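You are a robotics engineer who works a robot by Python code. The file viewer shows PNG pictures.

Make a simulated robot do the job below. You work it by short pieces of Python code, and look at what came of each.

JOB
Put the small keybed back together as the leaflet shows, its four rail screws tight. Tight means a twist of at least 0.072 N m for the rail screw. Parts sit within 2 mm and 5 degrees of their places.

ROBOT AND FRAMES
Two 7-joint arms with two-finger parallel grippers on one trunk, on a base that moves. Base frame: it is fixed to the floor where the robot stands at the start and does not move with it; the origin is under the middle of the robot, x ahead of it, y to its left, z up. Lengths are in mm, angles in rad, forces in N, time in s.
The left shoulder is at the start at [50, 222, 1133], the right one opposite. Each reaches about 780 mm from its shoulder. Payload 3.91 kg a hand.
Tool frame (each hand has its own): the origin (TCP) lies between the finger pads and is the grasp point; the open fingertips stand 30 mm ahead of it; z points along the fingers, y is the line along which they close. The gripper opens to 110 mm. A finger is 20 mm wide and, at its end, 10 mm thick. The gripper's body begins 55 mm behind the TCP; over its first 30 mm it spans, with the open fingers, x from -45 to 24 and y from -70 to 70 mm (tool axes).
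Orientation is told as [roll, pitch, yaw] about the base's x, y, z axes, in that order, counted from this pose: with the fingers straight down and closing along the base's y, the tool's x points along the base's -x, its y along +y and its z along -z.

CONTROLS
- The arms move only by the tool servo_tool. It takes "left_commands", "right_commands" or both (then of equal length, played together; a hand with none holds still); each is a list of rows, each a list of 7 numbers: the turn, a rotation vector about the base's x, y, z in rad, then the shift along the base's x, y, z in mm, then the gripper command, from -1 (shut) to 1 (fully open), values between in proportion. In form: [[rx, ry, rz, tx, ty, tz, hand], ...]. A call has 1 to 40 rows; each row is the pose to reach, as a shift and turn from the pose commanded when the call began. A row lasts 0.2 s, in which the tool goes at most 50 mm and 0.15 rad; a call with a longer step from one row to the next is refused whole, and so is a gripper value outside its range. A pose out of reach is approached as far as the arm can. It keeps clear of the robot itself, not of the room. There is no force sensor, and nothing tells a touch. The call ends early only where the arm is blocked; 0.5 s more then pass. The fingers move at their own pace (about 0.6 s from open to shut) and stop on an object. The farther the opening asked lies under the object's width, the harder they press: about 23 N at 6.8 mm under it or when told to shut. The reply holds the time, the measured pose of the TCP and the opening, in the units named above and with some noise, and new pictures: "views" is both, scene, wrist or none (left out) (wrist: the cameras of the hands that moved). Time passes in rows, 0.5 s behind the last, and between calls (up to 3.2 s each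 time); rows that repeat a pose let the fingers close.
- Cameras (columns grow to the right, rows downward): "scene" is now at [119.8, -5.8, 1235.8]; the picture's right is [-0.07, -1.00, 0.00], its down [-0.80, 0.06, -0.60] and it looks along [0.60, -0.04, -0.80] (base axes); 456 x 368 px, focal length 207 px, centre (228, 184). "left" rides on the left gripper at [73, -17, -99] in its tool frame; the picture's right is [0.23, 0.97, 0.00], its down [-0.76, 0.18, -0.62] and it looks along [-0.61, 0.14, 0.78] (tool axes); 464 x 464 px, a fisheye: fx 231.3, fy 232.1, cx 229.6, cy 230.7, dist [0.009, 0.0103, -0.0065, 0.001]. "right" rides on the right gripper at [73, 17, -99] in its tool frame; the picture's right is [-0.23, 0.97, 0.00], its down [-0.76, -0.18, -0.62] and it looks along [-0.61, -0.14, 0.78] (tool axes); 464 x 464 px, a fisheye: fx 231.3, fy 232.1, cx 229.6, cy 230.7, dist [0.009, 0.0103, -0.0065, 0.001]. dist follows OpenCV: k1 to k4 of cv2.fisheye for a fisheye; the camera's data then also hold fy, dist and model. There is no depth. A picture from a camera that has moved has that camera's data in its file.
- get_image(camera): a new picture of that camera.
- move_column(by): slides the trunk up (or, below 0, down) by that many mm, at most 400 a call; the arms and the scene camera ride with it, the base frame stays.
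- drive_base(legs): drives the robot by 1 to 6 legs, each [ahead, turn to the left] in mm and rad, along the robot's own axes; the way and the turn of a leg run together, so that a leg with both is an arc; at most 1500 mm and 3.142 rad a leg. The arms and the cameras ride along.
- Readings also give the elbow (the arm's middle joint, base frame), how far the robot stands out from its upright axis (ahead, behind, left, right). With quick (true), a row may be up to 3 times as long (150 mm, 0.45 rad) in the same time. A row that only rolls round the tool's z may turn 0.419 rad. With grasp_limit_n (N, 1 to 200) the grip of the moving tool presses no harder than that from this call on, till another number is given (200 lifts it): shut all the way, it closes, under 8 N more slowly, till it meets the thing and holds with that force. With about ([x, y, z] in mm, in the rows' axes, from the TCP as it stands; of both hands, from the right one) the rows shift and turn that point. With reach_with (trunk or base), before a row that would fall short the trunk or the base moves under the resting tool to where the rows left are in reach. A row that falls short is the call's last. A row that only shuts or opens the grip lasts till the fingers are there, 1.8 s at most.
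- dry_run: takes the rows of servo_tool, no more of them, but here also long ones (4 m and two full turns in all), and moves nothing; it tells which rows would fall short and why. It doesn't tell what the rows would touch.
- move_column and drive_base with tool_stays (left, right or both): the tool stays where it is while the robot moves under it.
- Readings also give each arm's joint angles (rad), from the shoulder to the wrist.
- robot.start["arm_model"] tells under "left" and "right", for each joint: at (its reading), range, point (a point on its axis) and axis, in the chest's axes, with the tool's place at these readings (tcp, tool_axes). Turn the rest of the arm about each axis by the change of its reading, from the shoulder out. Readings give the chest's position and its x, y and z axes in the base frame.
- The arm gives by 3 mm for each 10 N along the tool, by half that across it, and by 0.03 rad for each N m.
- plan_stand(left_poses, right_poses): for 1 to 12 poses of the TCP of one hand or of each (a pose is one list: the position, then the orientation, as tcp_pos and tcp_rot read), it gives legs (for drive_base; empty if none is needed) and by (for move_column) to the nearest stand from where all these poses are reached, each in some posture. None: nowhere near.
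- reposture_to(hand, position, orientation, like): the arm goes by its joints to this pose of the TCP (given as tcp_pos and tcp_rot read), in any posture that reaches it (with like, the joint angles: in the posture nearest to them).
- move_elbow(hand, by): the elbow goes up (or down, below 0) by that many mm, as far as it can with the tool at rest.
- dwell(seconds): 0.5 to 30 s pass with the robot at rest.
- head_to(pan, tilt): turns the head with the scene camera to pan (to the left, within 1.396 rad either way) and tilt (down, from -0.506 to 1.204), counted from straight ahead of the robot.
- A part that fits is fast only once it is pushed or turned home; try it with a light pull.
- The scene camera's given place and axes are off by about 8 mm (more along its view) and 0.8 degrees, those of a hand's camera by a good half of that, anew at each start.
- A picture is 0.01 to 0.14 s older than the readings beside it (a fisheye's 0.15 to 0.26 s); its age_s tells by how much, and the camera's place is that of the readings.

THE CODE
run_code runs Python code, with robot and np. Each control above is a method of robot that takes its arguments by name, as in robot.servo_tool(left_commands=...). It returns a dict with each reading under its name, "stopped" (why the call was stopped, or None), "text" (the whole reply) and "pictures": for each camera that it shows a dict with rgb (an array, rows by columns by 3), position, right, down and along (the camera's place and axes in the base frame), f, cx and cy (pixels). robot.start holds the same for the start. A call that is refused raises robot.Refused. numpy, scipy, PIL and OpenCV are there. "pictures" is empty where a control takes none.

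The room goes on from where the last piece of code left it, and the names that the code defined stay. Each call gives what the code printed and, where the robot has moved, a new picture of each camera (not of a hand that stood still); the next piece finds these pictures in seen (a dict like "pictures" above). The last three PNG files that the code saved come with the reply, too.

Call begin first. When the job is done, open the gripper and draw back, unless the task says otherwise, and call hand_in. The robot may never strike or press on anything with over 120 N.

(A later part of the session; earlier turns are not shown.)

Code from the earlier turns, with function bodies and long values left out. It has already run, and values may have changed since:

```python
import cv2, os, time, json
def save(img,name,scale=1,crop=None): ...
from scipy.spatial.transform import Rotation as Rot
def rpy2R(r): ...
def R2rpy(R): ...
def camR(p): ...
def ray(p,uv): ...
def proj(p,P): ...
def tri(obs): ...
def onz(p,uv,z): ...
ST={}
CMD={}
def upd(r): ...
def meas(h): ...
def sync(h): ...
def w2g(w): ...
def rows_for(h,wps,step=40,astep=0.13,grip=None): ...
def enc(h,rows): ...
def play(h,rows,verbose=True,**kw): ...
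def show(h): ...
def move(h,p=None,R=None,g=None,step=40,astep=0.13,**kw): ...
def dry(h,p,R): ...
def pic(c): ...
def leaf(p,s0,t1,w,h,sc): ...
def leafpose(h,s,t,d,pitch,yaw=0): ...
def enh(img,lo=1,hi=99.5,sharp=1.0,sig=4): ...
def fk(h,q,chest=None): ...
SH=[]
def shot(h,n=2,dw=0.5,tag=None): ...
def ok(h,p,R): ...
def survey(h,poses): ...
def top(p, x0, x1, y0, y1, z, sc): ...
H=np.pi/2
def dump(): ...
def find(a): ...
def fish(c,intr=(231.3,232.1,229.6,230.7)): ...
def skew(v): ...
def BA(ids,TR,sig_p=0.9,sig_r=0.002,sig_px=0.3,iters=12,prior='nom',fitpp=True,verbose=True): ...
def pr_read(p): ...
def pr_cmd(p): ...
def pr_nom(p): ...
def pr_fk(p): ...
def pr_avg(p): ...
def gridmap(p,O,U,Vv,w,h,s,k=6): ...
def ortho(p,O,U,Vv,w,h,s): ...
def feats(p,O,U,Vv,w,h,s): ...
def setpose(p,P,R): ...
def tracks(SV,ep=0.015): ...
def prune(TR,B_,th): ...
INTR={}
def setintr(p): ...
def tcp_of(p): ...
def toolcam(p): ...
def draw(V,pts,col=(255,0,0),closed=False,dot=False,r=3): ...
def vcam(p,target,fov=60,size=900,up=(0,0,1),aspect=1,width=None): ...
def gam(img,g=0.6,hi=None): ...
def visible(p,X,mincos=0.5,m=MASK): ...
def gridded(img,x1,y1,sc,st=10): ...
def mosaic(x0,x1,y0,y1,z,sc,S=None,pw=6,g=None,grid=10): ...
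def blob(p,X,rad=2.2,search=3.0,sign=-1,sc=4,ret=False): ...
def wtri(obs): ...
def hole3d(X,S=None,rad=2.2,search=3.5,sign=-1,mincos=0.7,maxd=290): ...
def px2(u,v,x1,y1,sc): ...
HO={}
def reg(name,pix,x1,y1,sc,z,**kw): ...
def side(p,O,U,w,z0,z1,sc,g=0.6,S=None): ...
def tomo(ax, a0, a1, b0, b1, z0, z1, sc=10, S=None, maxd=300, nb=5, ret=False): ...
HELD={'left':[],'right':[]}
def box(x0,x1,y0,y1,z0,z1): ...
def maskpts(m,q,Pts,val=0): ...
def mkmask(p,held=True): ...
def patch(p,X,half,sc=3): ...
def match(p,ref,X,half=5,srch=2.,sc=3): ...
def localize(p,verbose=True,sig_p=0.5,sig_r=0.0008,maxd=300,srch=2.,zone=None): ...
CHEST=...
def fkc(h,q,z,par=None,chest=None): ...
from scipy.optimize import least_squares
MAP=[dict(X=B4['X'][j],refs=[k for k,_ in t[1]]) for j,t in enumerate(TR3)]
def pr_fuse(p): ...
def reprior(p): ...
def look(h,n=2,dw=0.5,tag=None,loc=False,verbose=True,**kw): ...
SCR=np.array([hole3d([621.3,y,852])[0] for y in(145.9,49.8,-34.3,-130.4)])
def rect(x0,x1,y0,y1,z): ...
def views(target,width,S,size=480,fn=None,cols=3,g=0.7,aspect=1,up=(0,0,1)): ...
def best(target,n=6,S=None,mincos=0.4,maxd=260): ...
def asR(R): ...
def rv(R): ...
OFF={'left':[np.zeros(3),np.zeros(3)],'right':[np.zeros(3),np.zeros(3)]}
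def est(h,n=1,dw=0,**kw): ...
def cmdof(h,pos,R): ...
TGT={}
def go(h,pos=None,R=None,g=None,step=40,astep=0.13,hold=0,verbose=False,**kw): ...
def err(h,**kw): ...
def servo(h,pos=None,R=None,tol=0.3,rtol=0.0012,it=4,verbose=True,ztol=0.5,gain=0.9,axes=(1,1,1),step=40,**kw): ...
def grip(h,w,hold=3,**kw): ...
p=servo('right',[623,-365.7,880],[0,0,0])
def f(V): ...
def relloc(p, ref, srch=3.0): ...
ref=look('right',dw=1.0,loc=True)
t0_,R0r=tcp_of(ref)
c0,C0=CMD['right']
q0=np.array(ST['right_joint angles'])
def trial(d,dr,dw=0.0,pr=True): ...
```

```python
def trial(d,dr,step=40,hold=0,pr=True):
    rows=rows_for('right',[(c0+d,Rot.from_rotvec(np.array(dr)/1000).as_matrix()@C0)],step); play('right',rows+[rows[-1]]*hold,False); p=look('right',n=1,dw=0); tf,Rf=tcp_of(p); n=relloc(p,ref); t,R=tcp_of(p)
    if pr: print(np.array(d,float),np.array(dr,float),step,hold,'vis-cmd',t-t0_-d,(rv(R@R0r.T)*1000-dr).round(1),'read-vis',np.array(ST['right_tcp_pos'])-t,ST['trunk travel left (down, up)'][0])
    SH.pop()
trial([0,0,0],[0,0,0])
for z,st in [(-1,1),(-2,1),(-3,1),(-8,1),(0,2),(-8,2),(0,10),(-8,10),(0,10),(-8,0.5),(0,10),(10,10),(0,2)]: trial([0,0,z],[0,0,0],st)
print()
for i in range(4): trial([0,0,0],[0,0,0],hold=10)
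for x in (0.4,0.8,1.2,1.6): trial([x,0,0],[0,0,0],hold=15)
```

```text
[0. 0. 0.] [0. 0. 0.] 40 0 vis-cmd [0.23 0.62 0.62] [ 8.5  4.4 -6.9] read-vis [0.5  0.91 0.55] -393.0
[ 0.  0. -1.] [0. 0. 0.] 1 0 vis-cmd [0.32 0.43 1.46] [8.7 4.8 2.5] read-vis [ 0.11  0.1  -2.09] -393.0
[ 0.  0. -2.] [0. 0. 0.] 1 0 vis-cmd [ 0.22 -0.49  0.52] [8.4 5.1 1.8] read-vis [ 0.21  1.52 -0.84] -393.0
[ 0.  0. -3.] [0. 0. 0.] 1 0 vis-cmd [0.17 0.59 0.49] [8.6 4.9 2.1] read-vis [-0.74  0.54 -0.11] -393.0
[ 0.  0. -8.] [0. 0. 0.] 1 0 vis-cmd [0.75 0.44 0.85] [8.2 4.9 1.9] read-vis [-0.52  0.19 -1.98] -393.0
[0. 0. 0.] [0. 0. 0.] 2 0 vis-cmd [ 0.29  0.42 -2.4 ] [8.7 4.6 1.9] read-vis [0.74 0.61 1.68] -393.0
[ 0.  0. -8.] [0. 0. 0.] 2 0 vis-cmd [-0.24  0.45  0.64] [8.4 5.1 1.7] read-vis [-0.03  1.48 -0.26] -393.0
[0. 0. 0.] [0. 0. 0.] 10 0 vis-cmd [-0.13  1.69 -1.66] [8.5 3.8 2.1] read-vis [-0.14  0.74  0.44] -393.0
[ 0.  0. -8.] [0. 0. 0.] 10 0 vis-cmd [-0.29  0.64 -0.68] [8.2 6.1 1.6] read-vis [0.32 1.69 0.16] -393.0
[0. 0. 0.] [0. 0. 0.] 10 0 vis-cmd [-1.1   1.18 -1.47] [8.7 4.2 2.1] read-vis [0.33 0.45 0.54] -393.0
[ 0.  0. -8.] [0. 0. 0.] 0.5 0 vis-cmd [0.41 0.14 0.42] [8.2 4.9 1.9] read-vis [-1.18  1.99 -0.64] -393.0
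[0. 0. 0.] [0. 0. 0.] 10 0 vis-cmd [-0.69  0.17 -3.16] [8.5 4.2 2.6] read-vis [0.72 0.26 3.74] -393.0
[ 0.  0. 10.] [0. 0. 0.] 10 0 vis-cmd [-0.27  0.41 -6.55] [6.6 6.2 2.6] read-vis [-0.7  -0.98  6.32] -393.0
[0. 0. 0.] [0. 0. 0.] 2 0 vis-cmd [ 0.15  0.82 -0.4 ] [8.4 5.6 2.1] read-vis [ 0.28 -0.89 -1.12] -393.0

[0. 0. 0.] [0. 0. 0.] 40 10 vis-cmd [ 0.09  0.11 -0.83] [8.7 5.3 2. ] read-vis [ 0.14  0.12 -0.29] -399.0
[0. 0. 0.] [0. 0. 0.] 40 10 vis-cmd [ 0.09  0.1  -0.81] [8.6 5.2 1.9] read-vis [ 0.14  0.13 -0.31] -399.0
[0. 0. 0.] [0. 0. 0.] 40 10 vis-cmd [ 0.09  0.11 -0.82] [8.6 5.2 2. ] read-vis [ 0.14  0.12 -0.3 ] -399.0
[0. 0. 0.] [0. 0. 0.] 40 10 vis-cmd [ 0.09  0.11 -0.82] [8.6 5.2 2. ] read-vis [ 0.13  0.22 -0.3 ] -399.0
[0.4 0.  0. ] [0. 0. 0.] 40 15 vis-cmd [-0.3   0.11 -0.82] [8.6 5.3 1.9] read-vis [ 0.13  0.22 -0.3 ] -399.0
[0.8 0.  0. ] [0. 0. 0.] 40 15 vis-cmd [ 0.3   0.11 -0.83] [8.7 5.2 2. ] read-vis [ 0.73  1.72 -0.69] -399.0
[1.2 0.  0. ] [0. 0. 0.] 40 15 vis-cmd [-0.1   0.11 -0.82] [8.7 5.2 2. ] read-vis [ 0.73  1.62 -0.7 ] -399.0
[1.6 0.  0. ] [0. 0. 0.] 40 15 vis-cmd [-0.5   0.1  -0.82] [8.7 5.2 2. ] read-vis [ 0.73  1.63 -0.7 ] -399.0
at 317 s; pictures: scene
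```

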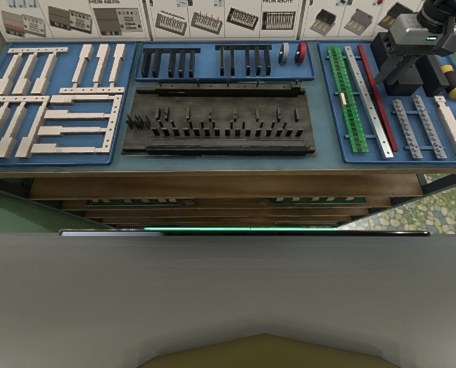

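```python
def trial(d,dr,step=40,hold=0,dw=0.7):
    rows=rows_for('right',[(c0+d,Rot.from_rotvec(np.array(dr)/1000).as_matrix()@C0)],step); play('right',rows+[rows[-1]]*hold,False); p=look('right',n=1,dw=dw); tf,Rf=tcp_of(p); n=relloc(p,ref); t,R=tcp_of(p)
    print(np.array(d,float),np.array(dr,float),step,'vis',t-t0_,(rv(R@R0r.T)*1000).round(1),'fuse-vis',tf-t,ST['trunk travel left (down, up)'][0])
    SH.pop()
for z,st in [(0,1),(-1,1),(-2,1),(-8,1),(0,2),(-8,2),(0,10),(-8,10),(0,10),(-8,0.5),(0,1)]: trial([1.1,0,z],[0,0,0],st)
print()
for x in (2.1,3.1,2.1,1.1,0.1,1.1): trial([x,0,0],[0,0,0])
for a in (8.7,17.4,8.7,0,-8.7,0): trial([1.1,0,0],[0,0,a])
trial([20,10,10],[0,0,100]); trial([1.1,0,0],[0,0,0]); trial([-10,-10,10],[50,0,-60]); trial([1.1,0,0],[0,0,0])
```

```text
[1.1 0.  0. ] [0. 0. 0.] 1 vis [ 1.11  0.1  -0.82] [8.7 5.2 2. ] fuse-vis [ 0.06 -0.22  0.72] -399.0
[ 1.1  0.  -1. ] [0. 0. 0.] 1 vis [ 1.06  0.14 -1.87] [8.4 4.9 2. ] fuse-vis [0.   0.51 1.05] -399.0
[ 1.1  0.  -2. ] [0. 0. 0.] 1 vis [ 1.06  0.2  -2.9 ] [8.4 4.9 2. ] fuse-vis [-0.16  0.24  0.92] -399.0
[ 1.1  0.  -8. ] [0. 0. 0.] 1 vis [ 1.07  0.46 -8.56] [8.3 4.4 2.1] fuse-vis [0.57 0.16 1.27] -399.0
[1.1 0.  0. ] [0. 0. 0.] 2 vis [ 0.91  0.73 -0.68] [8.6 4.8 1.7] fuse-vis [-0.1   0.19  0.39] -399.0
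[ 1.1  0.  -8. ] [0. 0. 0.] 2 vis [ 0.63 -0.05 -7.43] [8.3 4.9 2. ] fuse-vis [-0.03  0.61  0.97] -399.0
[1.1 0.  0. ] [0. 0. 0.] 10 vis [ 0.83 -0.12  0.25] [8.8 4.5 1.8] fuse-vis [0.14 0.34 0.7 ] -399.0
[ 1.1  0.  -8. ] [0. 0. 0.] 10 vis [ 0.86  0.19 -8.01] [8.3 4.7 2.2] fuse-vis [-0.05  0.54  0.99] -399.0
[1.1 0.  0. ] [0. 0. 0.] 10 vis [ 0.3  -0.04 -1.09] [8.7 5.  1.7] fuse-vis [0.17 0.7  1.05] -399.0
[ 1.1  0.  -8. ] [0. 0. 0.] 0.5 vis [ 0.85  0.56 -8.19] [8.4 4.8 2. ] fuse-vis [-0.09  0.23  0.86] -399.0
[1.1 0.  0. ] [0. 0. 0.] 1 vis [ 0.84  0.55 -0.85] [8.5 4.8 1.8] fuse-vis [0.21 0.26 0.83] -399.0

[2.1 0.  0. ] [0. 0. 0.] 40 vis [ 1.81  0.65 -0.91] [8.6 4.8 2.1] fuse-vis [0.23 0.86 0.91] -399.0
[3.1 0.  0. ] [0. 0. 0.] 40 vis [2.84 0.69 0.16] [8.6 4.2 2.1] fuse-vis [-0.05  0.22  0.65] -399.0
[2.1 0.  0. ] [0. 0. 0.] 40 vis [1.84 0.62 0.14] [8.7 4.6 1.8] fuse-vis [-0.17  0.59  0.88] -399.0
[1.1 0.  0. ] [0. 0. 0.] 40 vis [0.87 0.56 0.12] [8.9 5.1 1.7] fuse-vis [-0.08  0.67  1.34] -399.0
[0.1 0.  0. ] [0. 0. 0.] 40 vis [0.33 0.28 0.09] [8.8 5.  2.1] fuse-vis [ 0.03 -0.14  0.97] -399.0
[1.1 0.  0. ] [0. 0. 0.] 40 vis [1.35 0.43 0.04] [8.5 5.1 2.1] fuse-vis [-0.03 -0.2   0.54] -399.0
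[1.1 0.  0. ] [0.  0.  8.7] 40 vis [ 1.31 -0.07  0.11] [ 8.6  4.8 10.8] fuse-vis [0.17 0.05 0.32] -399.0
[1.1 0.  0. ] [ 0.   0.  17.4] 40 vis [ 1.36 -0.03  0.08] [ 8.8  5.1 19.7] fuse-vis [ 0.08 -0.14  0.89] -399.0
[1.1 0.  0. ] [0.  0.  8.7] 40 vis [0.72 0.05 0.43] [ 8.6  5.1 10.7] fuse-vis [0.09 0.73 1.2 ] -399.0
[1.1 0.  0. ] [0. 0. 0.] 40 vis [0.68 0.16 0.38] [9.  5.1 2.3] fuse-vis [0.11 0.4  0.99] -399.0
[1.1 0.  0. ] [ 0.   0.  -8.7] 40 vis [0.67 0.15 0.33] [ 8.8  5.1 -6.6] fuse-vis [0.47 0.59 1.1 ] -399.0
[1.1 0.  0. ] [0. 0. 0.] 40 vis [0.66 0.13 0.33] [9.2 5.3 2.3] fuse-vis [-0.16  0.54  0.95] -399.0
[20. 10. 10.] [  0.   0. 100.] 40 vis [20.37 10.43  9.97] [ 8.5  3.7 97.3] fuse-vis [0.41 0.6  0.74] -399.0
[1.1 0.  0. ] [0. 0. 0.] 40 vis [ 0.7  -0.33 -0.22] [8.6 6.7 6.1] fuse-vis [-0.06  0.27  0.77] -399.0
[-10. -10.  10.] [ 50.   0. -60.] 40 vis [ -9.68 -10.45  10.52] [ 53.9   4.2 -56.3] fuse-vis [-0.07  0.34  0.8 ] -399.0
[1.1 0.  0. ] [0. 0. 0.] 40 vis [ 1.49 -0.03  0.37] [7.2 5.4 6.7] fuse-vis [0.39 0.72 0.67] -399.0
at 356 s; pictures: scene
```

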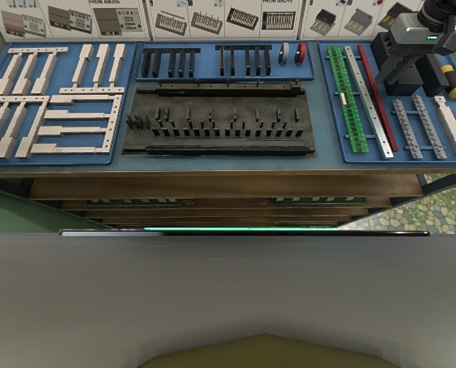

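```python
HOLES={}   # name -> (N,3) dark round landmarks
HOLES['scr']=SCR; HOLES['rail']=HO['rail']; HOLES['pcb']=HO['pcb']; HOLES['topc']=HO['topc']
for k in('w3b','w4a','w4b'): HOLES[k]=HO[k]
def holeobs(p,Pts,search=2.0,mincos=0.5,maxd=290,rad=2.2,sign=-1,thr=2.0):
    out=[]
    for i,X in enumerate(Pts):
        if np.linalg.norm(X-p['position'])<maxd and all(visible(p,X+d,mincos) for d in([0,0,0],[4,0,0],[-4,0,0],[0,4,0],[0,-4,0])):
            b=blob(p,X,rad,search,sign)
            if b is not None and b[1]>thr: out.append((i,b[0]))
    return out
def hloc(p,verbose=False,sig_p=(0.35,0.4,0.6),sig_r=0.0006):
    P0_,R0_=p['prior']; setpose(p,P0_,R0_); Pts=np.vstack(list(HOLES.values())); ob=holeobs(p,Pts); p['nloc']=len(ob)
    if not ob: return p
    X=Pts[[o[0] for o in ob]]; uv0=proj(p,np.array([o[1] for o in ob])); I=INTR[p['name']]; x=np.zeros(6); Wp=1/np.r_[sig_p,[sig_r]*3]; st=np.r_[[1e-3]*3,[1e-6]*3]
    f=lambda x:(fish((X-P0_-x[:3])@(R0_@Rot.from_rotvec(x[3:]).as_matrix()),I)-uv0)
    for it in range(8):
        e=f(x); en=np.linalg.norm(e,axis=1); w=np.repeat(1/np.sqrt(1+(en/max(0.45,3*0.6**it))**4),2)/0.2
        J=np.stack([(f(x+np.eye(6)[k]*st[k])-e).ravel()/st[k] for k in range(6)],1)*w[:,None]
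        x-=np.linalg.solve(J.T@J+np.diag(Wp**2),J.T@(e.ravel()*w)+Wp**2*x)
    setpose(p,P0_+x[:3],R0_@Rot.from_rotvec(x[3:]).as_matrix()); p['hres']=en; p['hd']=x
    if verbose: print('  hloc n',len(ob),'res',en.round(2),'d',x[:3],x[3:]*1000)
    return p
def look(h,n=2,dw=0.5,tag=None,loc='h',verbose=False,**kw):
    p=shot(h,n,dw,tag); p['chest']=dict(CHEST); p['wfk']=CHEST.get('w',1); reprior(p); p['mask']=mkmask(p)
    if loc=='h': hloc(p,verbose)
    elif loc: localize(p,verbose,sig_p=0.35,sig_r=0.0006,**kw)
    return p
def servo(h,pos=None,R=None,tol=0.6,rtol=0.005,ztol=0.6,it=4,verbose=True,step=40,**kw):
    if pos is not None or R is not None: go(h,pos,R,step=step)
    for i in range(it+1):
        p=look(h,n=1,dw=0.6,**kw); t,Rr=tcp_of(p); e=t-TGT[h][0]; er=rv(Rr@TGT[h][1].T)
        bad=np.abs(e)>[tol,tol,ztol]; badr=np.abs(er)>rtol
        if not(bad.any() or badr.any()) or i==it: break
        if np.abs(e).max()>8 or np.abs(er).max()>0.04: raise RuntimeError('large error %s %s'%(e,er))
        OFF[h][0]=OFF[h][0]-e*np.where(bad,1,0.3); OFF[h][1]=OFF[h][1]-er*np.where(badr,1,0.2); go(h)
    if verbose: print('  servo',h,i,'at',t,'e',e,(er*1000).round(1),'n',p.get('nloc'))
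    return p
p=servo('right',[622.9,-365.7,874],[0,0,0]); hloc(p,True)
p=servo('right',[622.9,-365.7,864.5],step=3); hloc(p,True)
def f(V):
    draw(V,rect(450,795.7,-371.7,-359.7,837.8),(0,255,0),closed=True)
save(views([605,-366,838],80,[p],fn=f,size=800,cols=1),'a.png')
```

```text
servo right 2 at [ 622.44 -365.48  873.58] e [-0.46  0.22 -0.42] [-4.6  4.  -2.5] n 6
  hloc n 6 res [1.45 1.33 2.49 0.04 0.08 0.12] d [ 0.35  0.13 -0.79] [-0.04  0.17  0.12]
  servo right 2 at [ 623.17 -365.5   864.78] e [0.27 0.2  0.28] [-4.6  3.3 -2.3] n 6
  hloc n 6 res [1.85 1.53 2.65 0.07 0.11 0.13] d [ 0.    0.25 -0.55] [0.11 0.03 0.32]
at 363 s; pictures: scene, right, a.png
```

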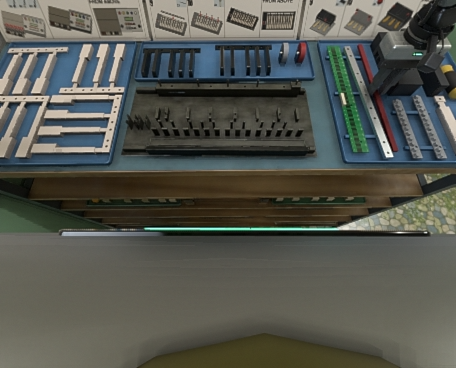

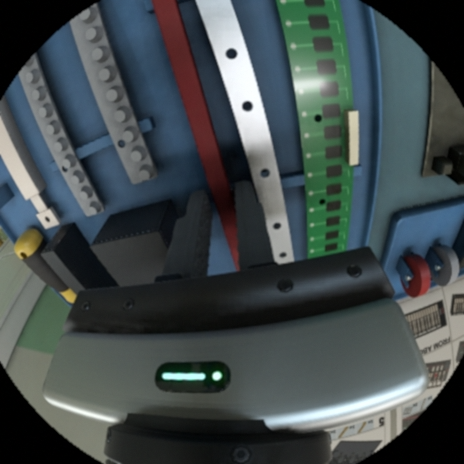

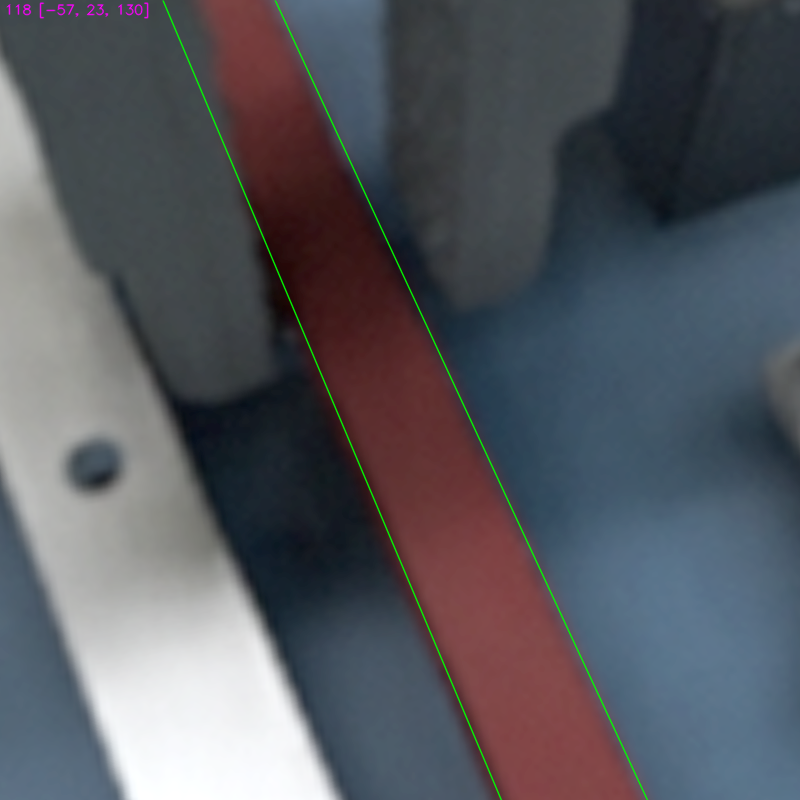

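```python
Pts=np.vstack(list(HOLES.values())); ob=holeobs(p,Pts); ims=[]
for i,b in ob:
    X=Pts[i]; print(i,X,b-X); im=np.ascontiguousarray(ortho(p,X+[8,8,0],[0,-1,0],[-1,0,0],16,16,14)); cv2.circle(im,(112,112),int(2.5*14),(255,0,0),1); cv2.circle(im,(int(112-(b-X)[1]*14),int(112-(b-X)[0]*14)),2,(0,255,0),1); ims.append(im)
save(np.hstack(ims),'a.png')
```

```text
8 [ 608.7  -335.77  839.6 ] [-1.19  0.29  0.  ]
9 [ 566.75 -338.21  839.74] [-0.52  0.67  0.  ]
10 [ 536.78 -340.    839.68] [0.84 1.06 0.  ]
14 [ 641.58 -297.66  833.46] [0.03 0.05 0.  ]
15 [ 581.62 -297.67  833.45] [-0.04 -0.05  0.  ]
17 [ 600.75 -521.37  835.49] [ 0.1  -0.13  0.  ]
at 363 s; pictures: a.png
```

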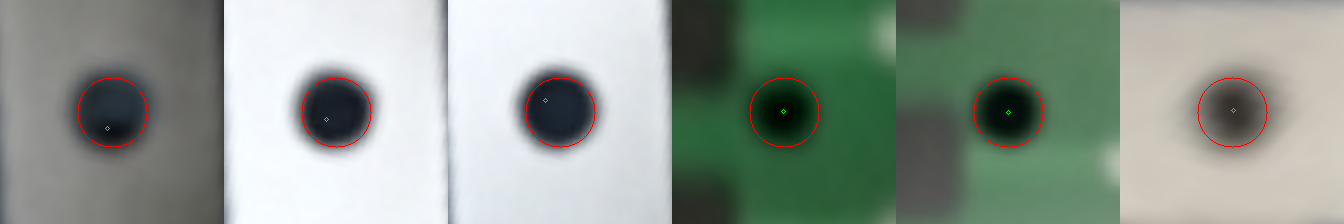

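```python
from scipy.ndimage import map_coordinates
def blob(p,X,rad=2.2,search=3.0,sign=-1,sc=5):
    n=search+3*rad; img=ortho(p,np.array(X)+[n,n,0],[0,-1,0],[-1,0,0],2*n+1/sc,2*n+1/sc,sc).astype(np.float32)@np.array([.3,.59,.11],np.float32)
    s=rad*sc*0.75; Dg=sign*(cv2.GaussianBlur(img,(0,0),s*0.8)-cv2.GaussianBlur(img,(0,0),s*1.25))
    c=n*sc; vv,uu=np.mgrid[:Dg.shape[0],:Dg.shape[1]]; D2=np.where(np.hypot(uu-c,vv-c)<=search*sc,Dg,-1e9)
    v,u=np.unravel_index(D2.argmax(),D2.shape)
    if Dg[v-1:v+2,u-1:u+2].max()>Dg[v,u]: return None
    q=Dg[v,u]; ce=np.array([u,v],float); th=np.arange(32)*np.pi/16; rr=np.arange(0.45*rad,1.75*rad,0.05)*sc; sm=cv2.GaussianBlur(img,(0,0),0.25*sc); cs=np.c_[np.cos(th),np.sin(th)]
    for it in range(3):
        pr=map_coordinates(sm,[ce[1]+cs[:,1:]*rr,ce[0]+cs[:,:1]*rr],order=1); g=np.maximum(-sign*np.gradient(pr,axis=1),0)
        w=np.maximum(g-0.6*g.max(1,keepdims=True),0)+1e-9; r=(w*rr).sum(1)/w.sum(1); A_=np.c_[cs,np.ones(32)]; ww=np.ones(32)
        A2=np.c_[A_,np.cos(2*th),np.sin(2*th)]
        for k in range(3):
            x=np.linalg.lstsq(A2*ww[:,None],r*ww,rcond=None)[0]; ww=1/np.sqrt(1+((A2@x-r)/(0.15*sc))**2)
        ce+=x[:2]
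    if np.hypot(ce[0]-u,ce[1]-v)>1.2*sc: return None
    return np.array(X)+[n-ce[1]/sc,n-ce[0]/sc,0],q,x[2]/sc
ALL=lambda:[q for q in SH if q['tag'] in('survey','close')]
for k in list(HO)+['scr']:
    if k=='w3a': continue
    old=SCR if k=='scr' else HO[k]; new=np.array([hole3d(X,S=ALL())[0] for X in old])
    rr_=[b[2] for X in new for q in ALL() if np.linalg.norm(q['position']-X)<215 and visible(q,X,0.8) for b in [blob(q,X)] if b is not None]
    print(k,'shift',np.abs(new-old).max(0),'z',new[:,2].mean().round(2),'dia',np.round(2*np.median(rr_),2) if rr_ else None); HO[k]=new
SCR=HO['scr']; print(SCR,HO['rail'])
for k in HOLES: HOLES[k]=HO[k]
hloc(p,True)
```

```text
pcb shift [0.05 0.08 0.25] z 833.52 dia 4.16
rail shift [0.15 0.08 0.44] z 839.95 dia 5.17
r12 shift [0.14 0.08 0.54] z 834.53 dia 4.78
r13 shift [0.13 0.06 0.42] z 834.62 dia None
topc shift [0.1  0.08 0.18] z 835.67 dia None
w3b shift [0.05 0.11 0.27] z 832.01 dia None
w4a shift [0.11 0.17 0.5 ] z 836.12 dia None
w4b shift [0.05 0.08 0.43] z 835.98 dia 5.05
scr shift [0.04 0.02 0.05] z 851.98 dia 4.47
[[ 621.49  145.81  852.01]
 [ 621.26   49.73  852.05]
 [ 621.06  -34.26  852.08]
 [ 621.   -130.39  851.79]] [[ 773.37 -326.14  840.09]
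 [ 746.4  -327.73  840.03]
 [ 680.58 -331.62  839.85]
 [ 650.62 -333.36  839.86]
 [ 608.67 -335.84  839.88]
 [ 566.74 -338.25  839.92]
 [ 536.79 -340.06  839.93]
 [ 471.01 -343.87  840.05]
 [ 444.01 -345.48  839.97]]
  hloc n 6 res [0.05 0.05 0.16 0.05 0.19 0.15] d [-0.14  0.05 -0.4 ] [0.14 0.19 0.1 ]
at 363 s; pictures: none, as the robot has not moved
```

```python
grip('right',0,hold=4)
pg=look('right',verbose=True); tg,Rg=tcp_of(pg); print(tg,R2rpy(Rg)*1000)
go('right',[622.9,-365.7,877],step=3)
p=look('right',verbose=True); t,R=tcp_of(p); print(t,R2rpy(R)*1000,ST['right_width'])
def totool(t,R,X): return (np.array(X,float)-t)@R
def toworld(t,R,X): return np.array(X,float)@R.T+t
fz=totool(tg,Rg,[[450,tg[1],837.8],[795.7,tg[1],837.8]]); print(fz)
FELT=np.array([[fz[0,0],-6,fz[0,2]],[fz[0,0],6,fz[0,2]],[fz[1,0],6,fz[1,2]],[fz[1,0],-6,fz[1,2]]])
def f(V): draw(V,toworld(t,R,FELT),(0,255,0),closed=True)
save(views([610,-366,850],330,[p],fn=f,size=1100,cols=1),'a.png')
```

```text
grip right asked 0 reads 11.0
  hloc n 8 res [0.09 0.08 0.03 0.07 0.12 0.04 0.21 0.15] d [ 0.14 -0.37 -0.88] [-0.01  0.18 -0.06]
[ 622.76 -365.53  865.11] [-3.95 -2.37 -2.13]
  hloc n 8 res [0.12 0.03 0.07 0.03 0.16 0.07 0.11 0.14] d [-0.07 -0.46 -0.54] [ 0.04  0.07 -0.23]
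[ 622.59 -365.    877.44] [-3.79 -5.9  -2.05] 11.0
[[ 172.82   -0.26   26.9 ]
 [-172.87    0.48   27.71]]
at 366 s; pictures: scene, right, a.png
```

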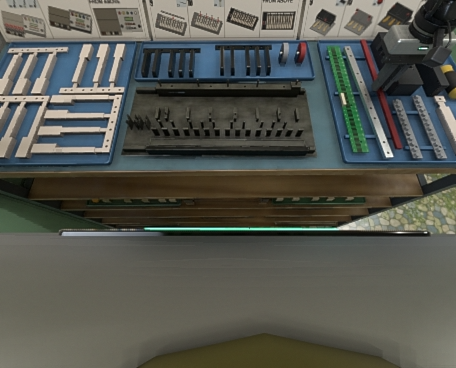

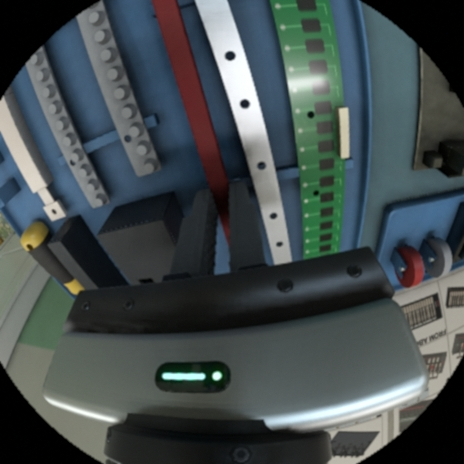

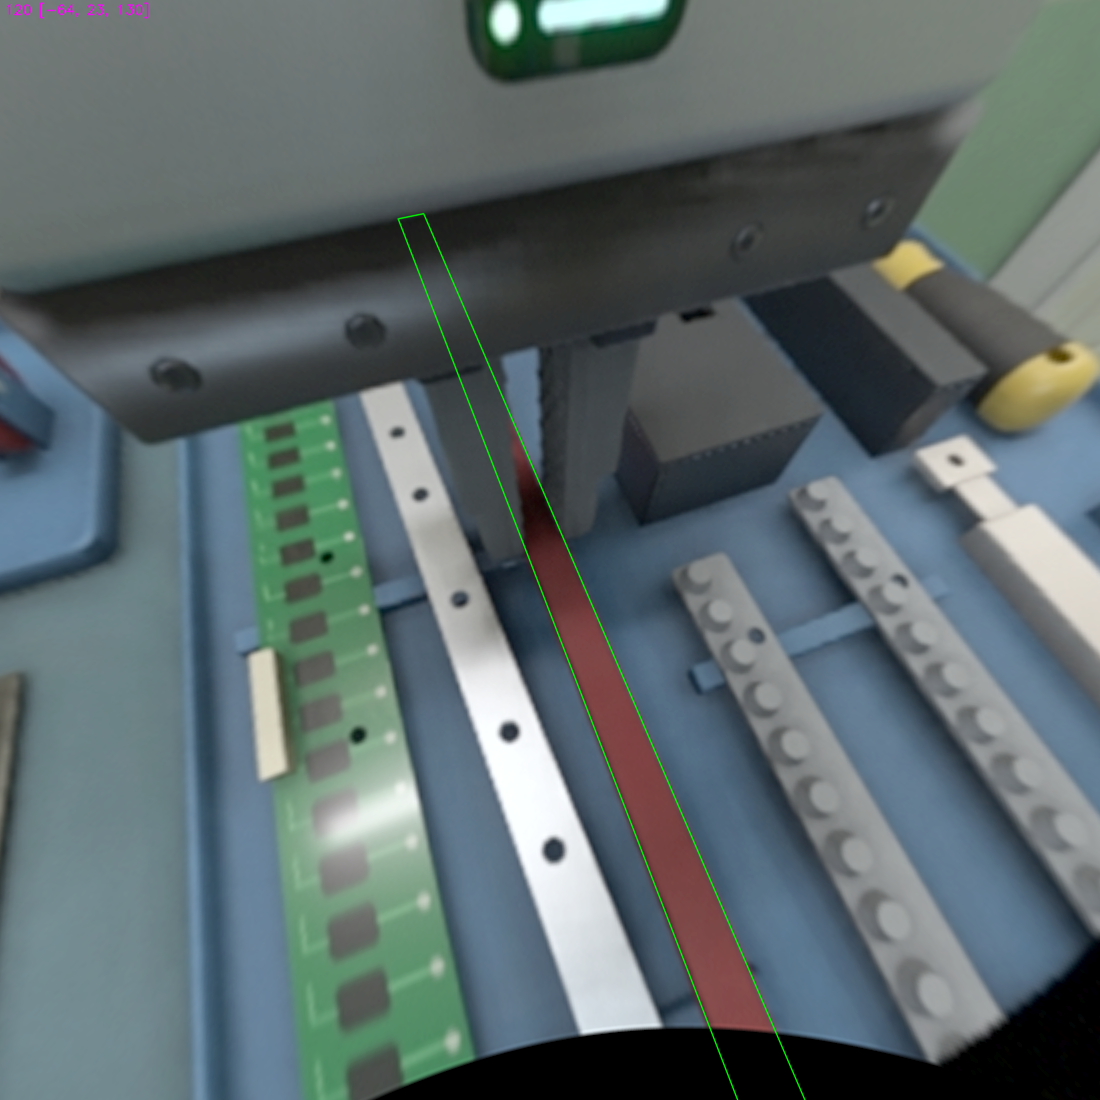

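```python
HELD['right']=[box(-174,174,-7,7,26,34)]
PSI=-0.0019
go('right',[620,-365.7,935],step=15)
go('right',[520,-180,935],[0,0,-H/2],step=25,astep=0.09)
go('right',[470.15,8,935],[0,0,-H+PSI],step=25,astep=0.09)
p=servo('right',[470.15,8,892],step=15); hloc(p,True)
print(dry('left',[490,250,925],[0,0,-0.3]))
print(dry('left',[440,215,915],[0,0,3.14]))
print(ST['right_elbow'],ST['left_joint angles'])
t,R=tcp_of(p)
def chan(V):
    draw(V,[[463.3,-165.8,838.5],[476.3,-165.8,838.5],[477,181.8,838.5],[464,181.8,838.5]],(255,0,0),closed=True)
def f(V): draw(V,toworld(t,R,FELT),(0,255,0),closed=True); chan(V)
save(views([490,20,850],250,[p],fn=f,size=1000,cols=1),'a.png')
```

```text
servo right 1 at [470.75   8.   892.15] e [ 0.6  -0.    0.15] [-3.9 -0.4 -4.9] n 2
  hloc n 2 res [0.05 0.07] d [0.18 0.39 0.1 ] [ 0.12  0.16 -0.1 ]
every row is in reach
every row is in reach
[453.6, -276.7, 1129.8] [1.817, 1.351, -1.552, 1.81, -1.456, 1.81, -1.101]
at 375 s; pictures: scene, right, a.png
```

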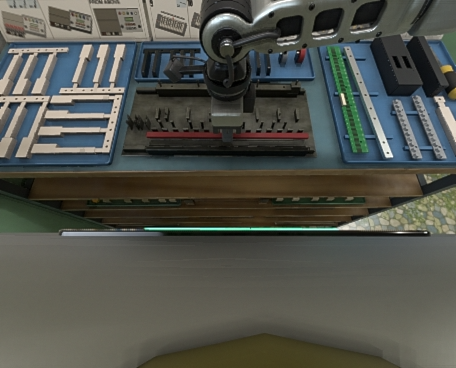

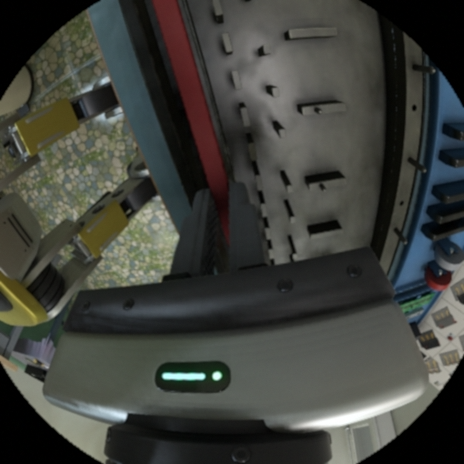

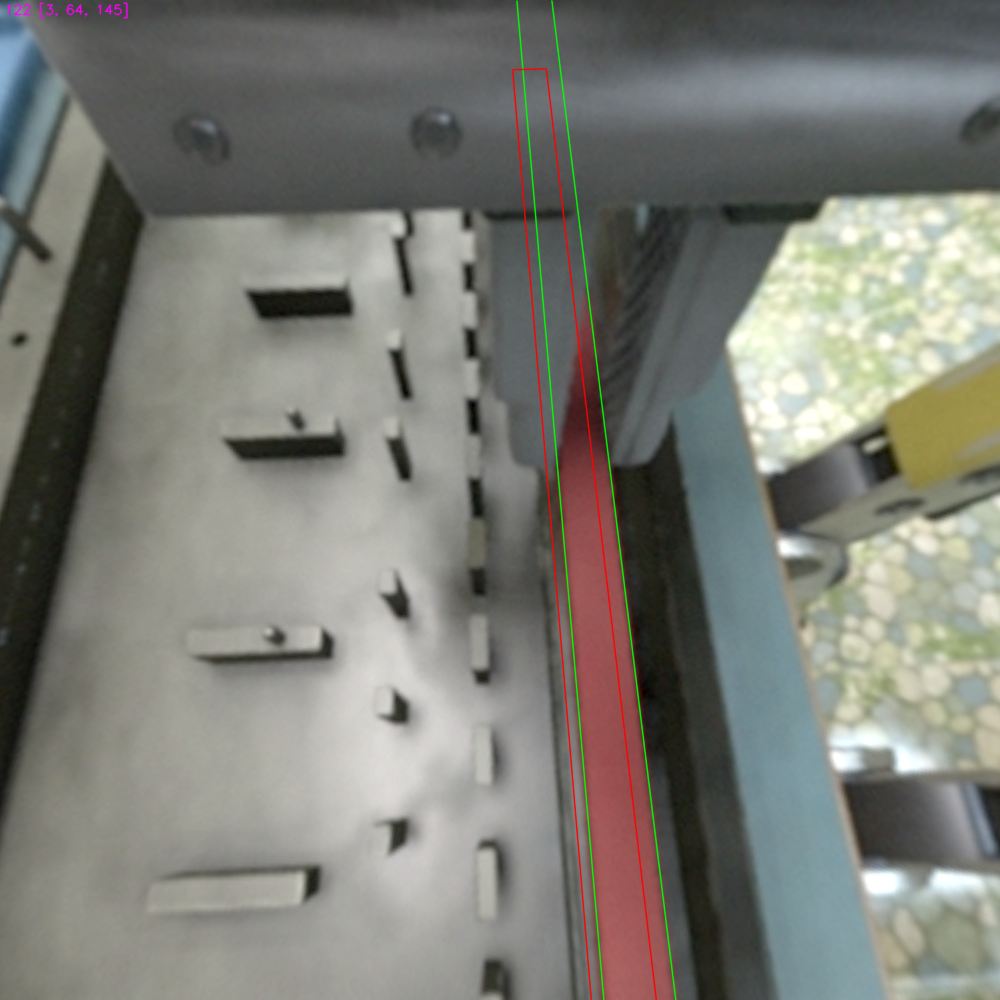

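```python
rng=np.random.default_rng(1)
def fitcorr(W,T,t,tilt_reg=20.):
    # small motion (d, w) about TCP t that takes W to T
    A_=[];b=[]
    for w,x in zip(W,T):
        A_.append(np.c_[np.eye(3),-skew(w-t)]); b.append(x-w)
    A_=np.vstack(A_); b=np.concatenate(b); return A_,b
def align(h,Kt,Kw,Rw,dz,tol=0.45,ztol=0.7,it=10,shake=True,verbose=True,rshake=0.05,rot=True,n=1,**kw):
    Kt=np.array(Kt,float); T=np.array(Kw,float)+[0,0,dz]; Rw=asR(Rw)
    for i in range(it+1):
        p=look(h,n=n,dw=0.6,**kw); t,R=tcp_of(p); W=toworld(t,R,Kt); e=W-T; lat=np.linalg.norm(e[:,:2],axis=1).max(); zs=np.ptp(e[:,2]); zm=e[:,2].mean()
        er=rv(R@Rw.T); dev=e-e.mean(0); latr=np.linalg.norm(dev[:,:2],axis=1).max()
        if verbose: print('  align',i,'mean',e.mean(0),'lat %.2f latr %.2f zspread %.2f'%(lat,latr,zs),'er',(er*1000).round(1),'n',p.get('nloc'))
        rotbad=rot and (latr>0.7*tol or zs>ztol or np.abs(er).max()>0.0075)
        if (lat<tol and not rotbad and abs(zm)<0.7) or i==it: break
        if np.abs(e).max()>9 or np.abs(er).max()>0.05: raise RuntimeError('large error %s %s'%(e,er))
        m=e.mean(0)
        if rotbad:
            OFF[h][1]=OFF[h][1]-0.7*er; m=m-np.cross(er,W.mean(0)-t); OFF[h][0]=OFF[h][0]-0.7*m
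            if shake and np.abs(er).max()<0.007:
                c,Cq=cmdof(h,*TGT[h]); a=rng.normal(size=3)*[0.4,0.4,1]; a*=rshake/np.linalg.norm(a)
                play(h,rows_for(h,[(c+[0,0,4],Rot.from_rotvec(a).as_matrix()@Cq),(c,Cq)]),False)
            else: go(h)
        else:
            OFF[h][0]=OFF[h][0]-m*np.where(np.abs(m)>0.55,1,0.6)
            if shake and np.abs(m).max()<0.6:
                c,Cq=cmdof(h,*TGT[h]); play(h,rows_for(h,[(c+[0,0,4],Cq),(c,Cq)],step=2),False)
            else: go(h)
    p['e']=e
    return p
def poseof(Kt,Kw,Rw,dz=0): return np.mean(Kw,0)+[0,0,dz]-asR(Rw)@np.mean(Kt,0)
Kt=np.array([[172.82,0,32.9],[-172.87,0,33.71]]); Kw=np.array([[470.5,180.85,836.5],[469.8,-164.85,836.5]])
Rw=rpy2R([0,0,-H+PSI])@Rot.from_rotvec([0,-0.0023,0]).as_matrix(); print(toworld(poseof(Kt,Kw,Rw),Rw,Kt)-Kw)
go('left',[510,250,960],[0,0,0]); go('left',[510,250,915])
go('right',poseof(Kt,Kw,Rw,24),Rw)
p=align('right',Kt,Kw,Rw,24,tol=0.5,ztol=1.0,rshake=0.04)
pl=look('left',verbose=True); t,R=tcp_of(p)
save(views([470,175,850],70,[pl],fn=f,size=800,cols=1),'a.png')
```

```text
[[-0.02 -0.    0.01]
 [ 0.02  0.   -0.01]]
  align 0 mean [0.71 0.65 0.52] lat 1.53 latr 0.68 zspread 0.36 er [-1.1  0.6 -4.1] n 2
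  align 1 mean [ 1.22 -0.   -0.71] lat 1.24 latr 0.02 zspread 0.35 er [-1.  -0.7 -0. ] n 2
  align 2 mean [-0.67 -0.01  0.14] lat 0.75 latr 0.08 zspread 0.26 er [-0.8 -2.4  0.3] n 2
  align 3 mean [-0.76  0.03  0.16] lat 0.85 latr 0.09 zspread 0.25 er [-0.8 -1.6  0.4] n 2
  align 4 mean [0.09 0.07 0.31] lat 0.17 latr 0.06 zspread 0.28 er [-0.9 -0.8  0.2] n 2
  hloc n 8 res [0.15 0.06 0.07 0.08 0.06 0.02 0.1  0.1 ] d [-0.7   0.24 -0.86] [ 0.42  0.29 -0.1 ]
at 385 s; pictures: scene, left, a.png
```

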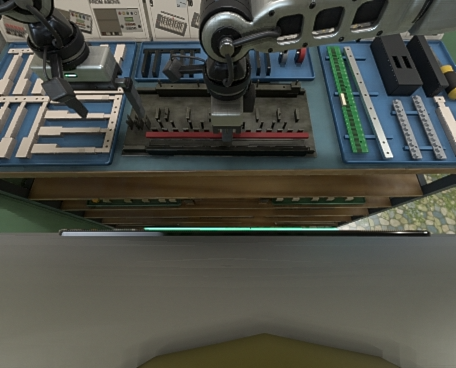

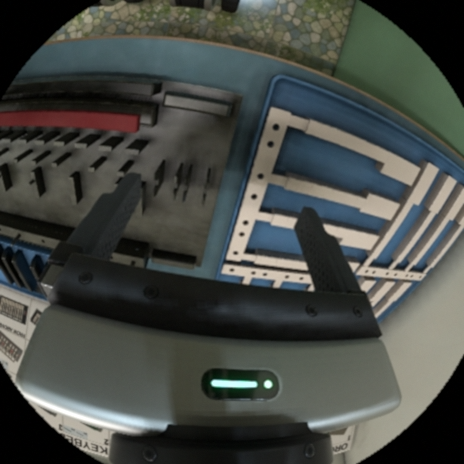

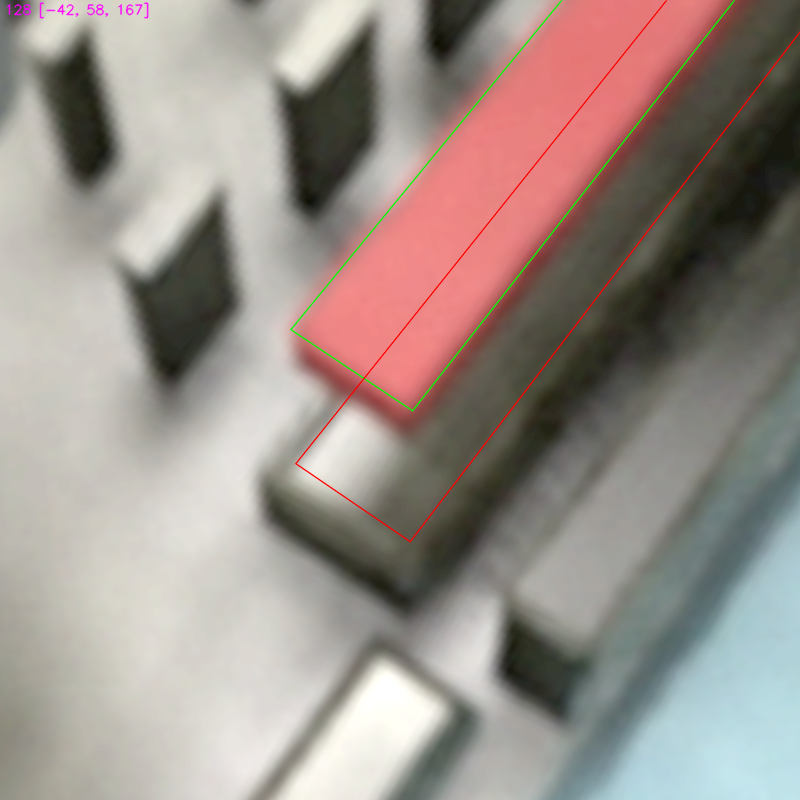

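```python
def down(h,Kt,Kw,Rw,dz,step=2,tol=0.6,it=3,shake=False,**kw):
    go(h,poseof(Kt,Kw,Rw,dz),Rw,step=step); return align(h,Kt,Kw,Rw,dz,tol=tol,it=it,shake=shake,rot=False,**kw)
p=down('right',Kt,Kw,Rw,14,tol=0.45,shake=True,it=5)
p=down('right',Kt,Kw,Rw,3.5,step=1.5)
pl=look('left',verbose=True); t,R=tcp_of(p)
save(np.hstack([views([470,175,840],60,[pl],fn=f,size=700,cols=1),views([468,25,845],70,[p],fn=f,size=700,cols=1)]),'a.png')
```

```text
align 0 mean [ 0.28 -0.14  0.87] lat 0.33 latr 0.02 zspread 0.36 er [-1.1 -1.6  0. ] n 2
  align 1 mean [0.09 0.06 0.14] lat 0.18 latr 0.08 zspread 0.17 er [-0.5 -0.8 -0.6] n 2
  align 0 mean [-0.51  0.33 -0.03] lat 0.67 latr 0.07 zspread 0.35 er [-1.1 -0.6 -0.5] n 2
  align 1 mean [0.04 0.17 0.07] lat 0.21 latr 0.08 zspread 0.09 er [-0.3 -0.4  0.3] n 2
  hloc n 8 res [0.14 0.05 0.07 0.07 0.06 0.03 0.07 0.07] d [-0.69  0.24 -0.87] [ 0.42  0.29 -0.1 ]
at 391 s; pictures: scene, right, a.png
```

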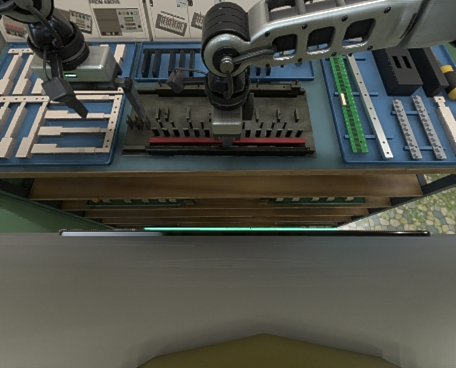

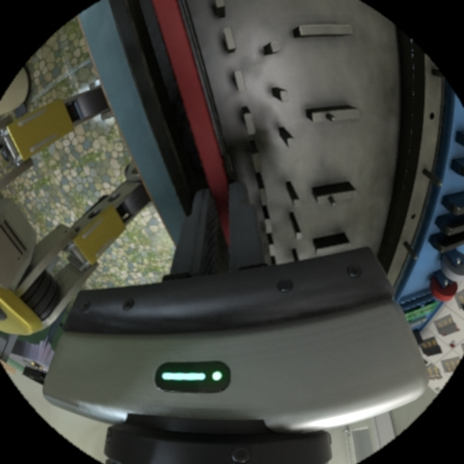

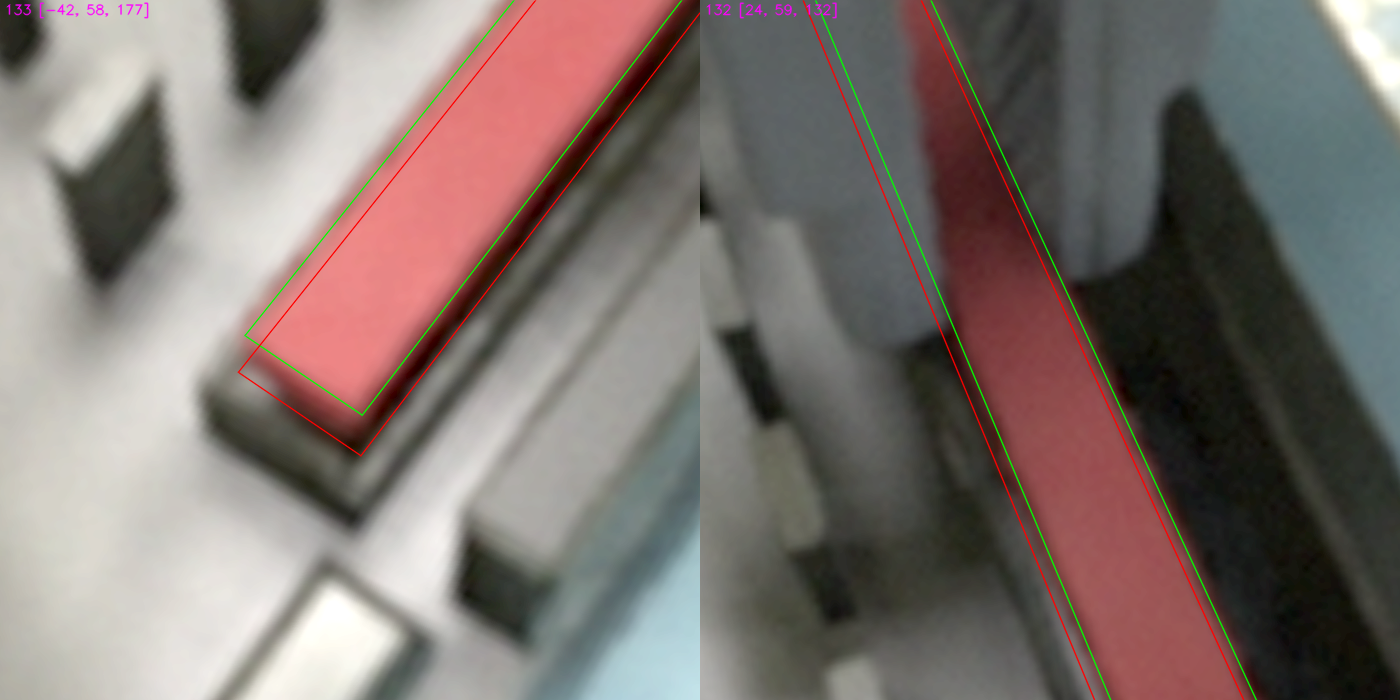

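```python
def creep(h,Kt,Kw,n,d=-1.0,other=None,stop=None,**kw):
    out=[]
    for i in range(n):
        go(h,TGT[h][0]+[0,0,d]); p=look(h,n=1,dw=0.5,**kw); t,R=tcp_of(p); e=toworld(t,R,Kt)-Kw; lag=t[2]-TGT[h][0][2]
        print('  creep e',e.mean(0),'z each',e[:,2],'lag %.2f'%lag,'er',(rv(R@TGT[h][1].T)*1000).round(1),'w',ST[h+'_width'])
        if stop is not None and lag>stop: break
    return p
p=creep('right',Kt,Kw,5,stop=1.2)
pl=look('left',verbose=True); t,R=tcp_of(p)
save(np.hstack([views([470,175,840],60,[pl],fn=f,size=700,cols=1),views([468,25,845],70,[p],fn=f,size=700,cols=1)]),'a.png')
```

```text
creep e [0.03 0.15 2.45] z each [2.38 2.53] lag -0.05 er [-0.5 -1.1 -0.4] w 11.0
  creep e [-0.94 -0.01  2.28] z each [2.16 2.4 ] lag 0.78 er [-0.7 -1.   0.8] w 11.0
  creep e [-0.58  0.05  0.03] z each [-0.15  0.21] lag -0.47 er [-1.1 -0.8 -0.4] w 11.0
  creep e [-0.63  0.14 -0.71] z each [-0.43 -0.99] lag -0.21 er [ 1.6 -2.  -0.4] w 11.0
  creep e [-0.41  0.39 -1.18] z each [-0.65 -1.7 ] lag 0.32 er [ 3.  -3.   0.2] w 11.0
  hloc n 8 res [0.11 0.06 0.08 0.13 0.1  0.12 0.11 0.11] d [-0.73  0.23 -0.89] [ 0.43  0.28 -0.09]
at 397 s; pictures: scene, right, a.png
```

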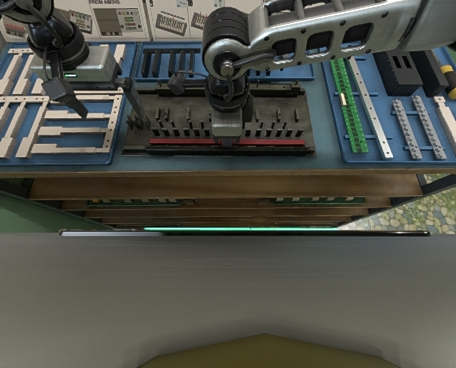

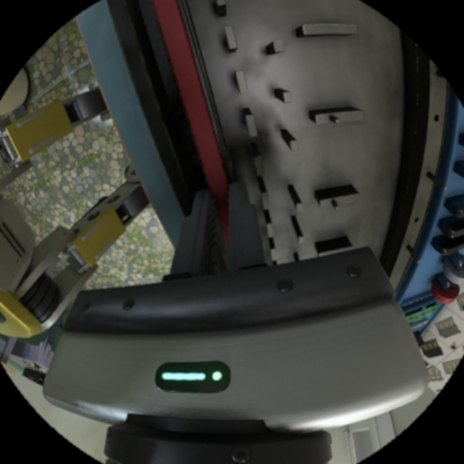

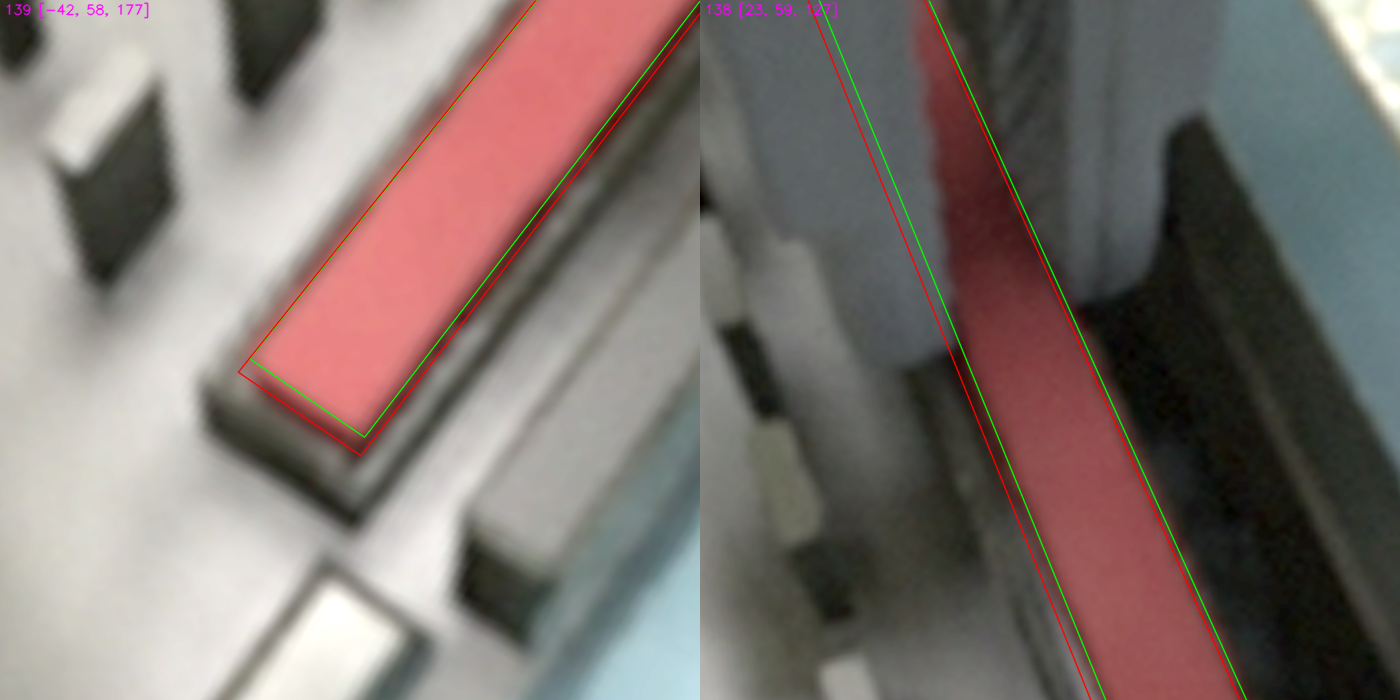

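```python
go('right',TGT['right'][0]+[0.8,0,0.5],g=w2g(14.2),hold=3); print(ST['right_width']); HELD['right']=[]
p=look('right'); print(tcp_of(p)[0])
go('right',TGT['right'][0]+[0,0,16],step=2)
go('right',[480,-100,915],g=1)
pr=look('right',n=3,verbose=True); pl=look('left',n=3)
go('right',[470,-130,905],[0,-0.3,-3.14]); pr2=look('right',n=3,verbose=True)
def f(V): draw(V,[[463.8,-164.85,842.5],[475.8,-164.85,842.5],[476.5,180.85,842.5],[464.5,180.85,842.5]],(0,255,0),closed=True)
save(np.hstack([views([470,175,840],45,[pl],fn=f,size=480,cols=1),views([470,-160,840],45,[pr,pr2],fn=f,size=480,cols=2)]),'a.png')
```

```text
14.0
[470.61   8.73 868.87]
  hloc n 2 res [0.2  0.16] d [0.56 0.1  0.41] [0.18 0.26 0.15]
  hloc n 3 res [0.06 0.06 0.08] d [-0.03  0.02 -0.07] [-0.   -0.07  0.02]
at 406 s; pictures: scene, right, a.png
```

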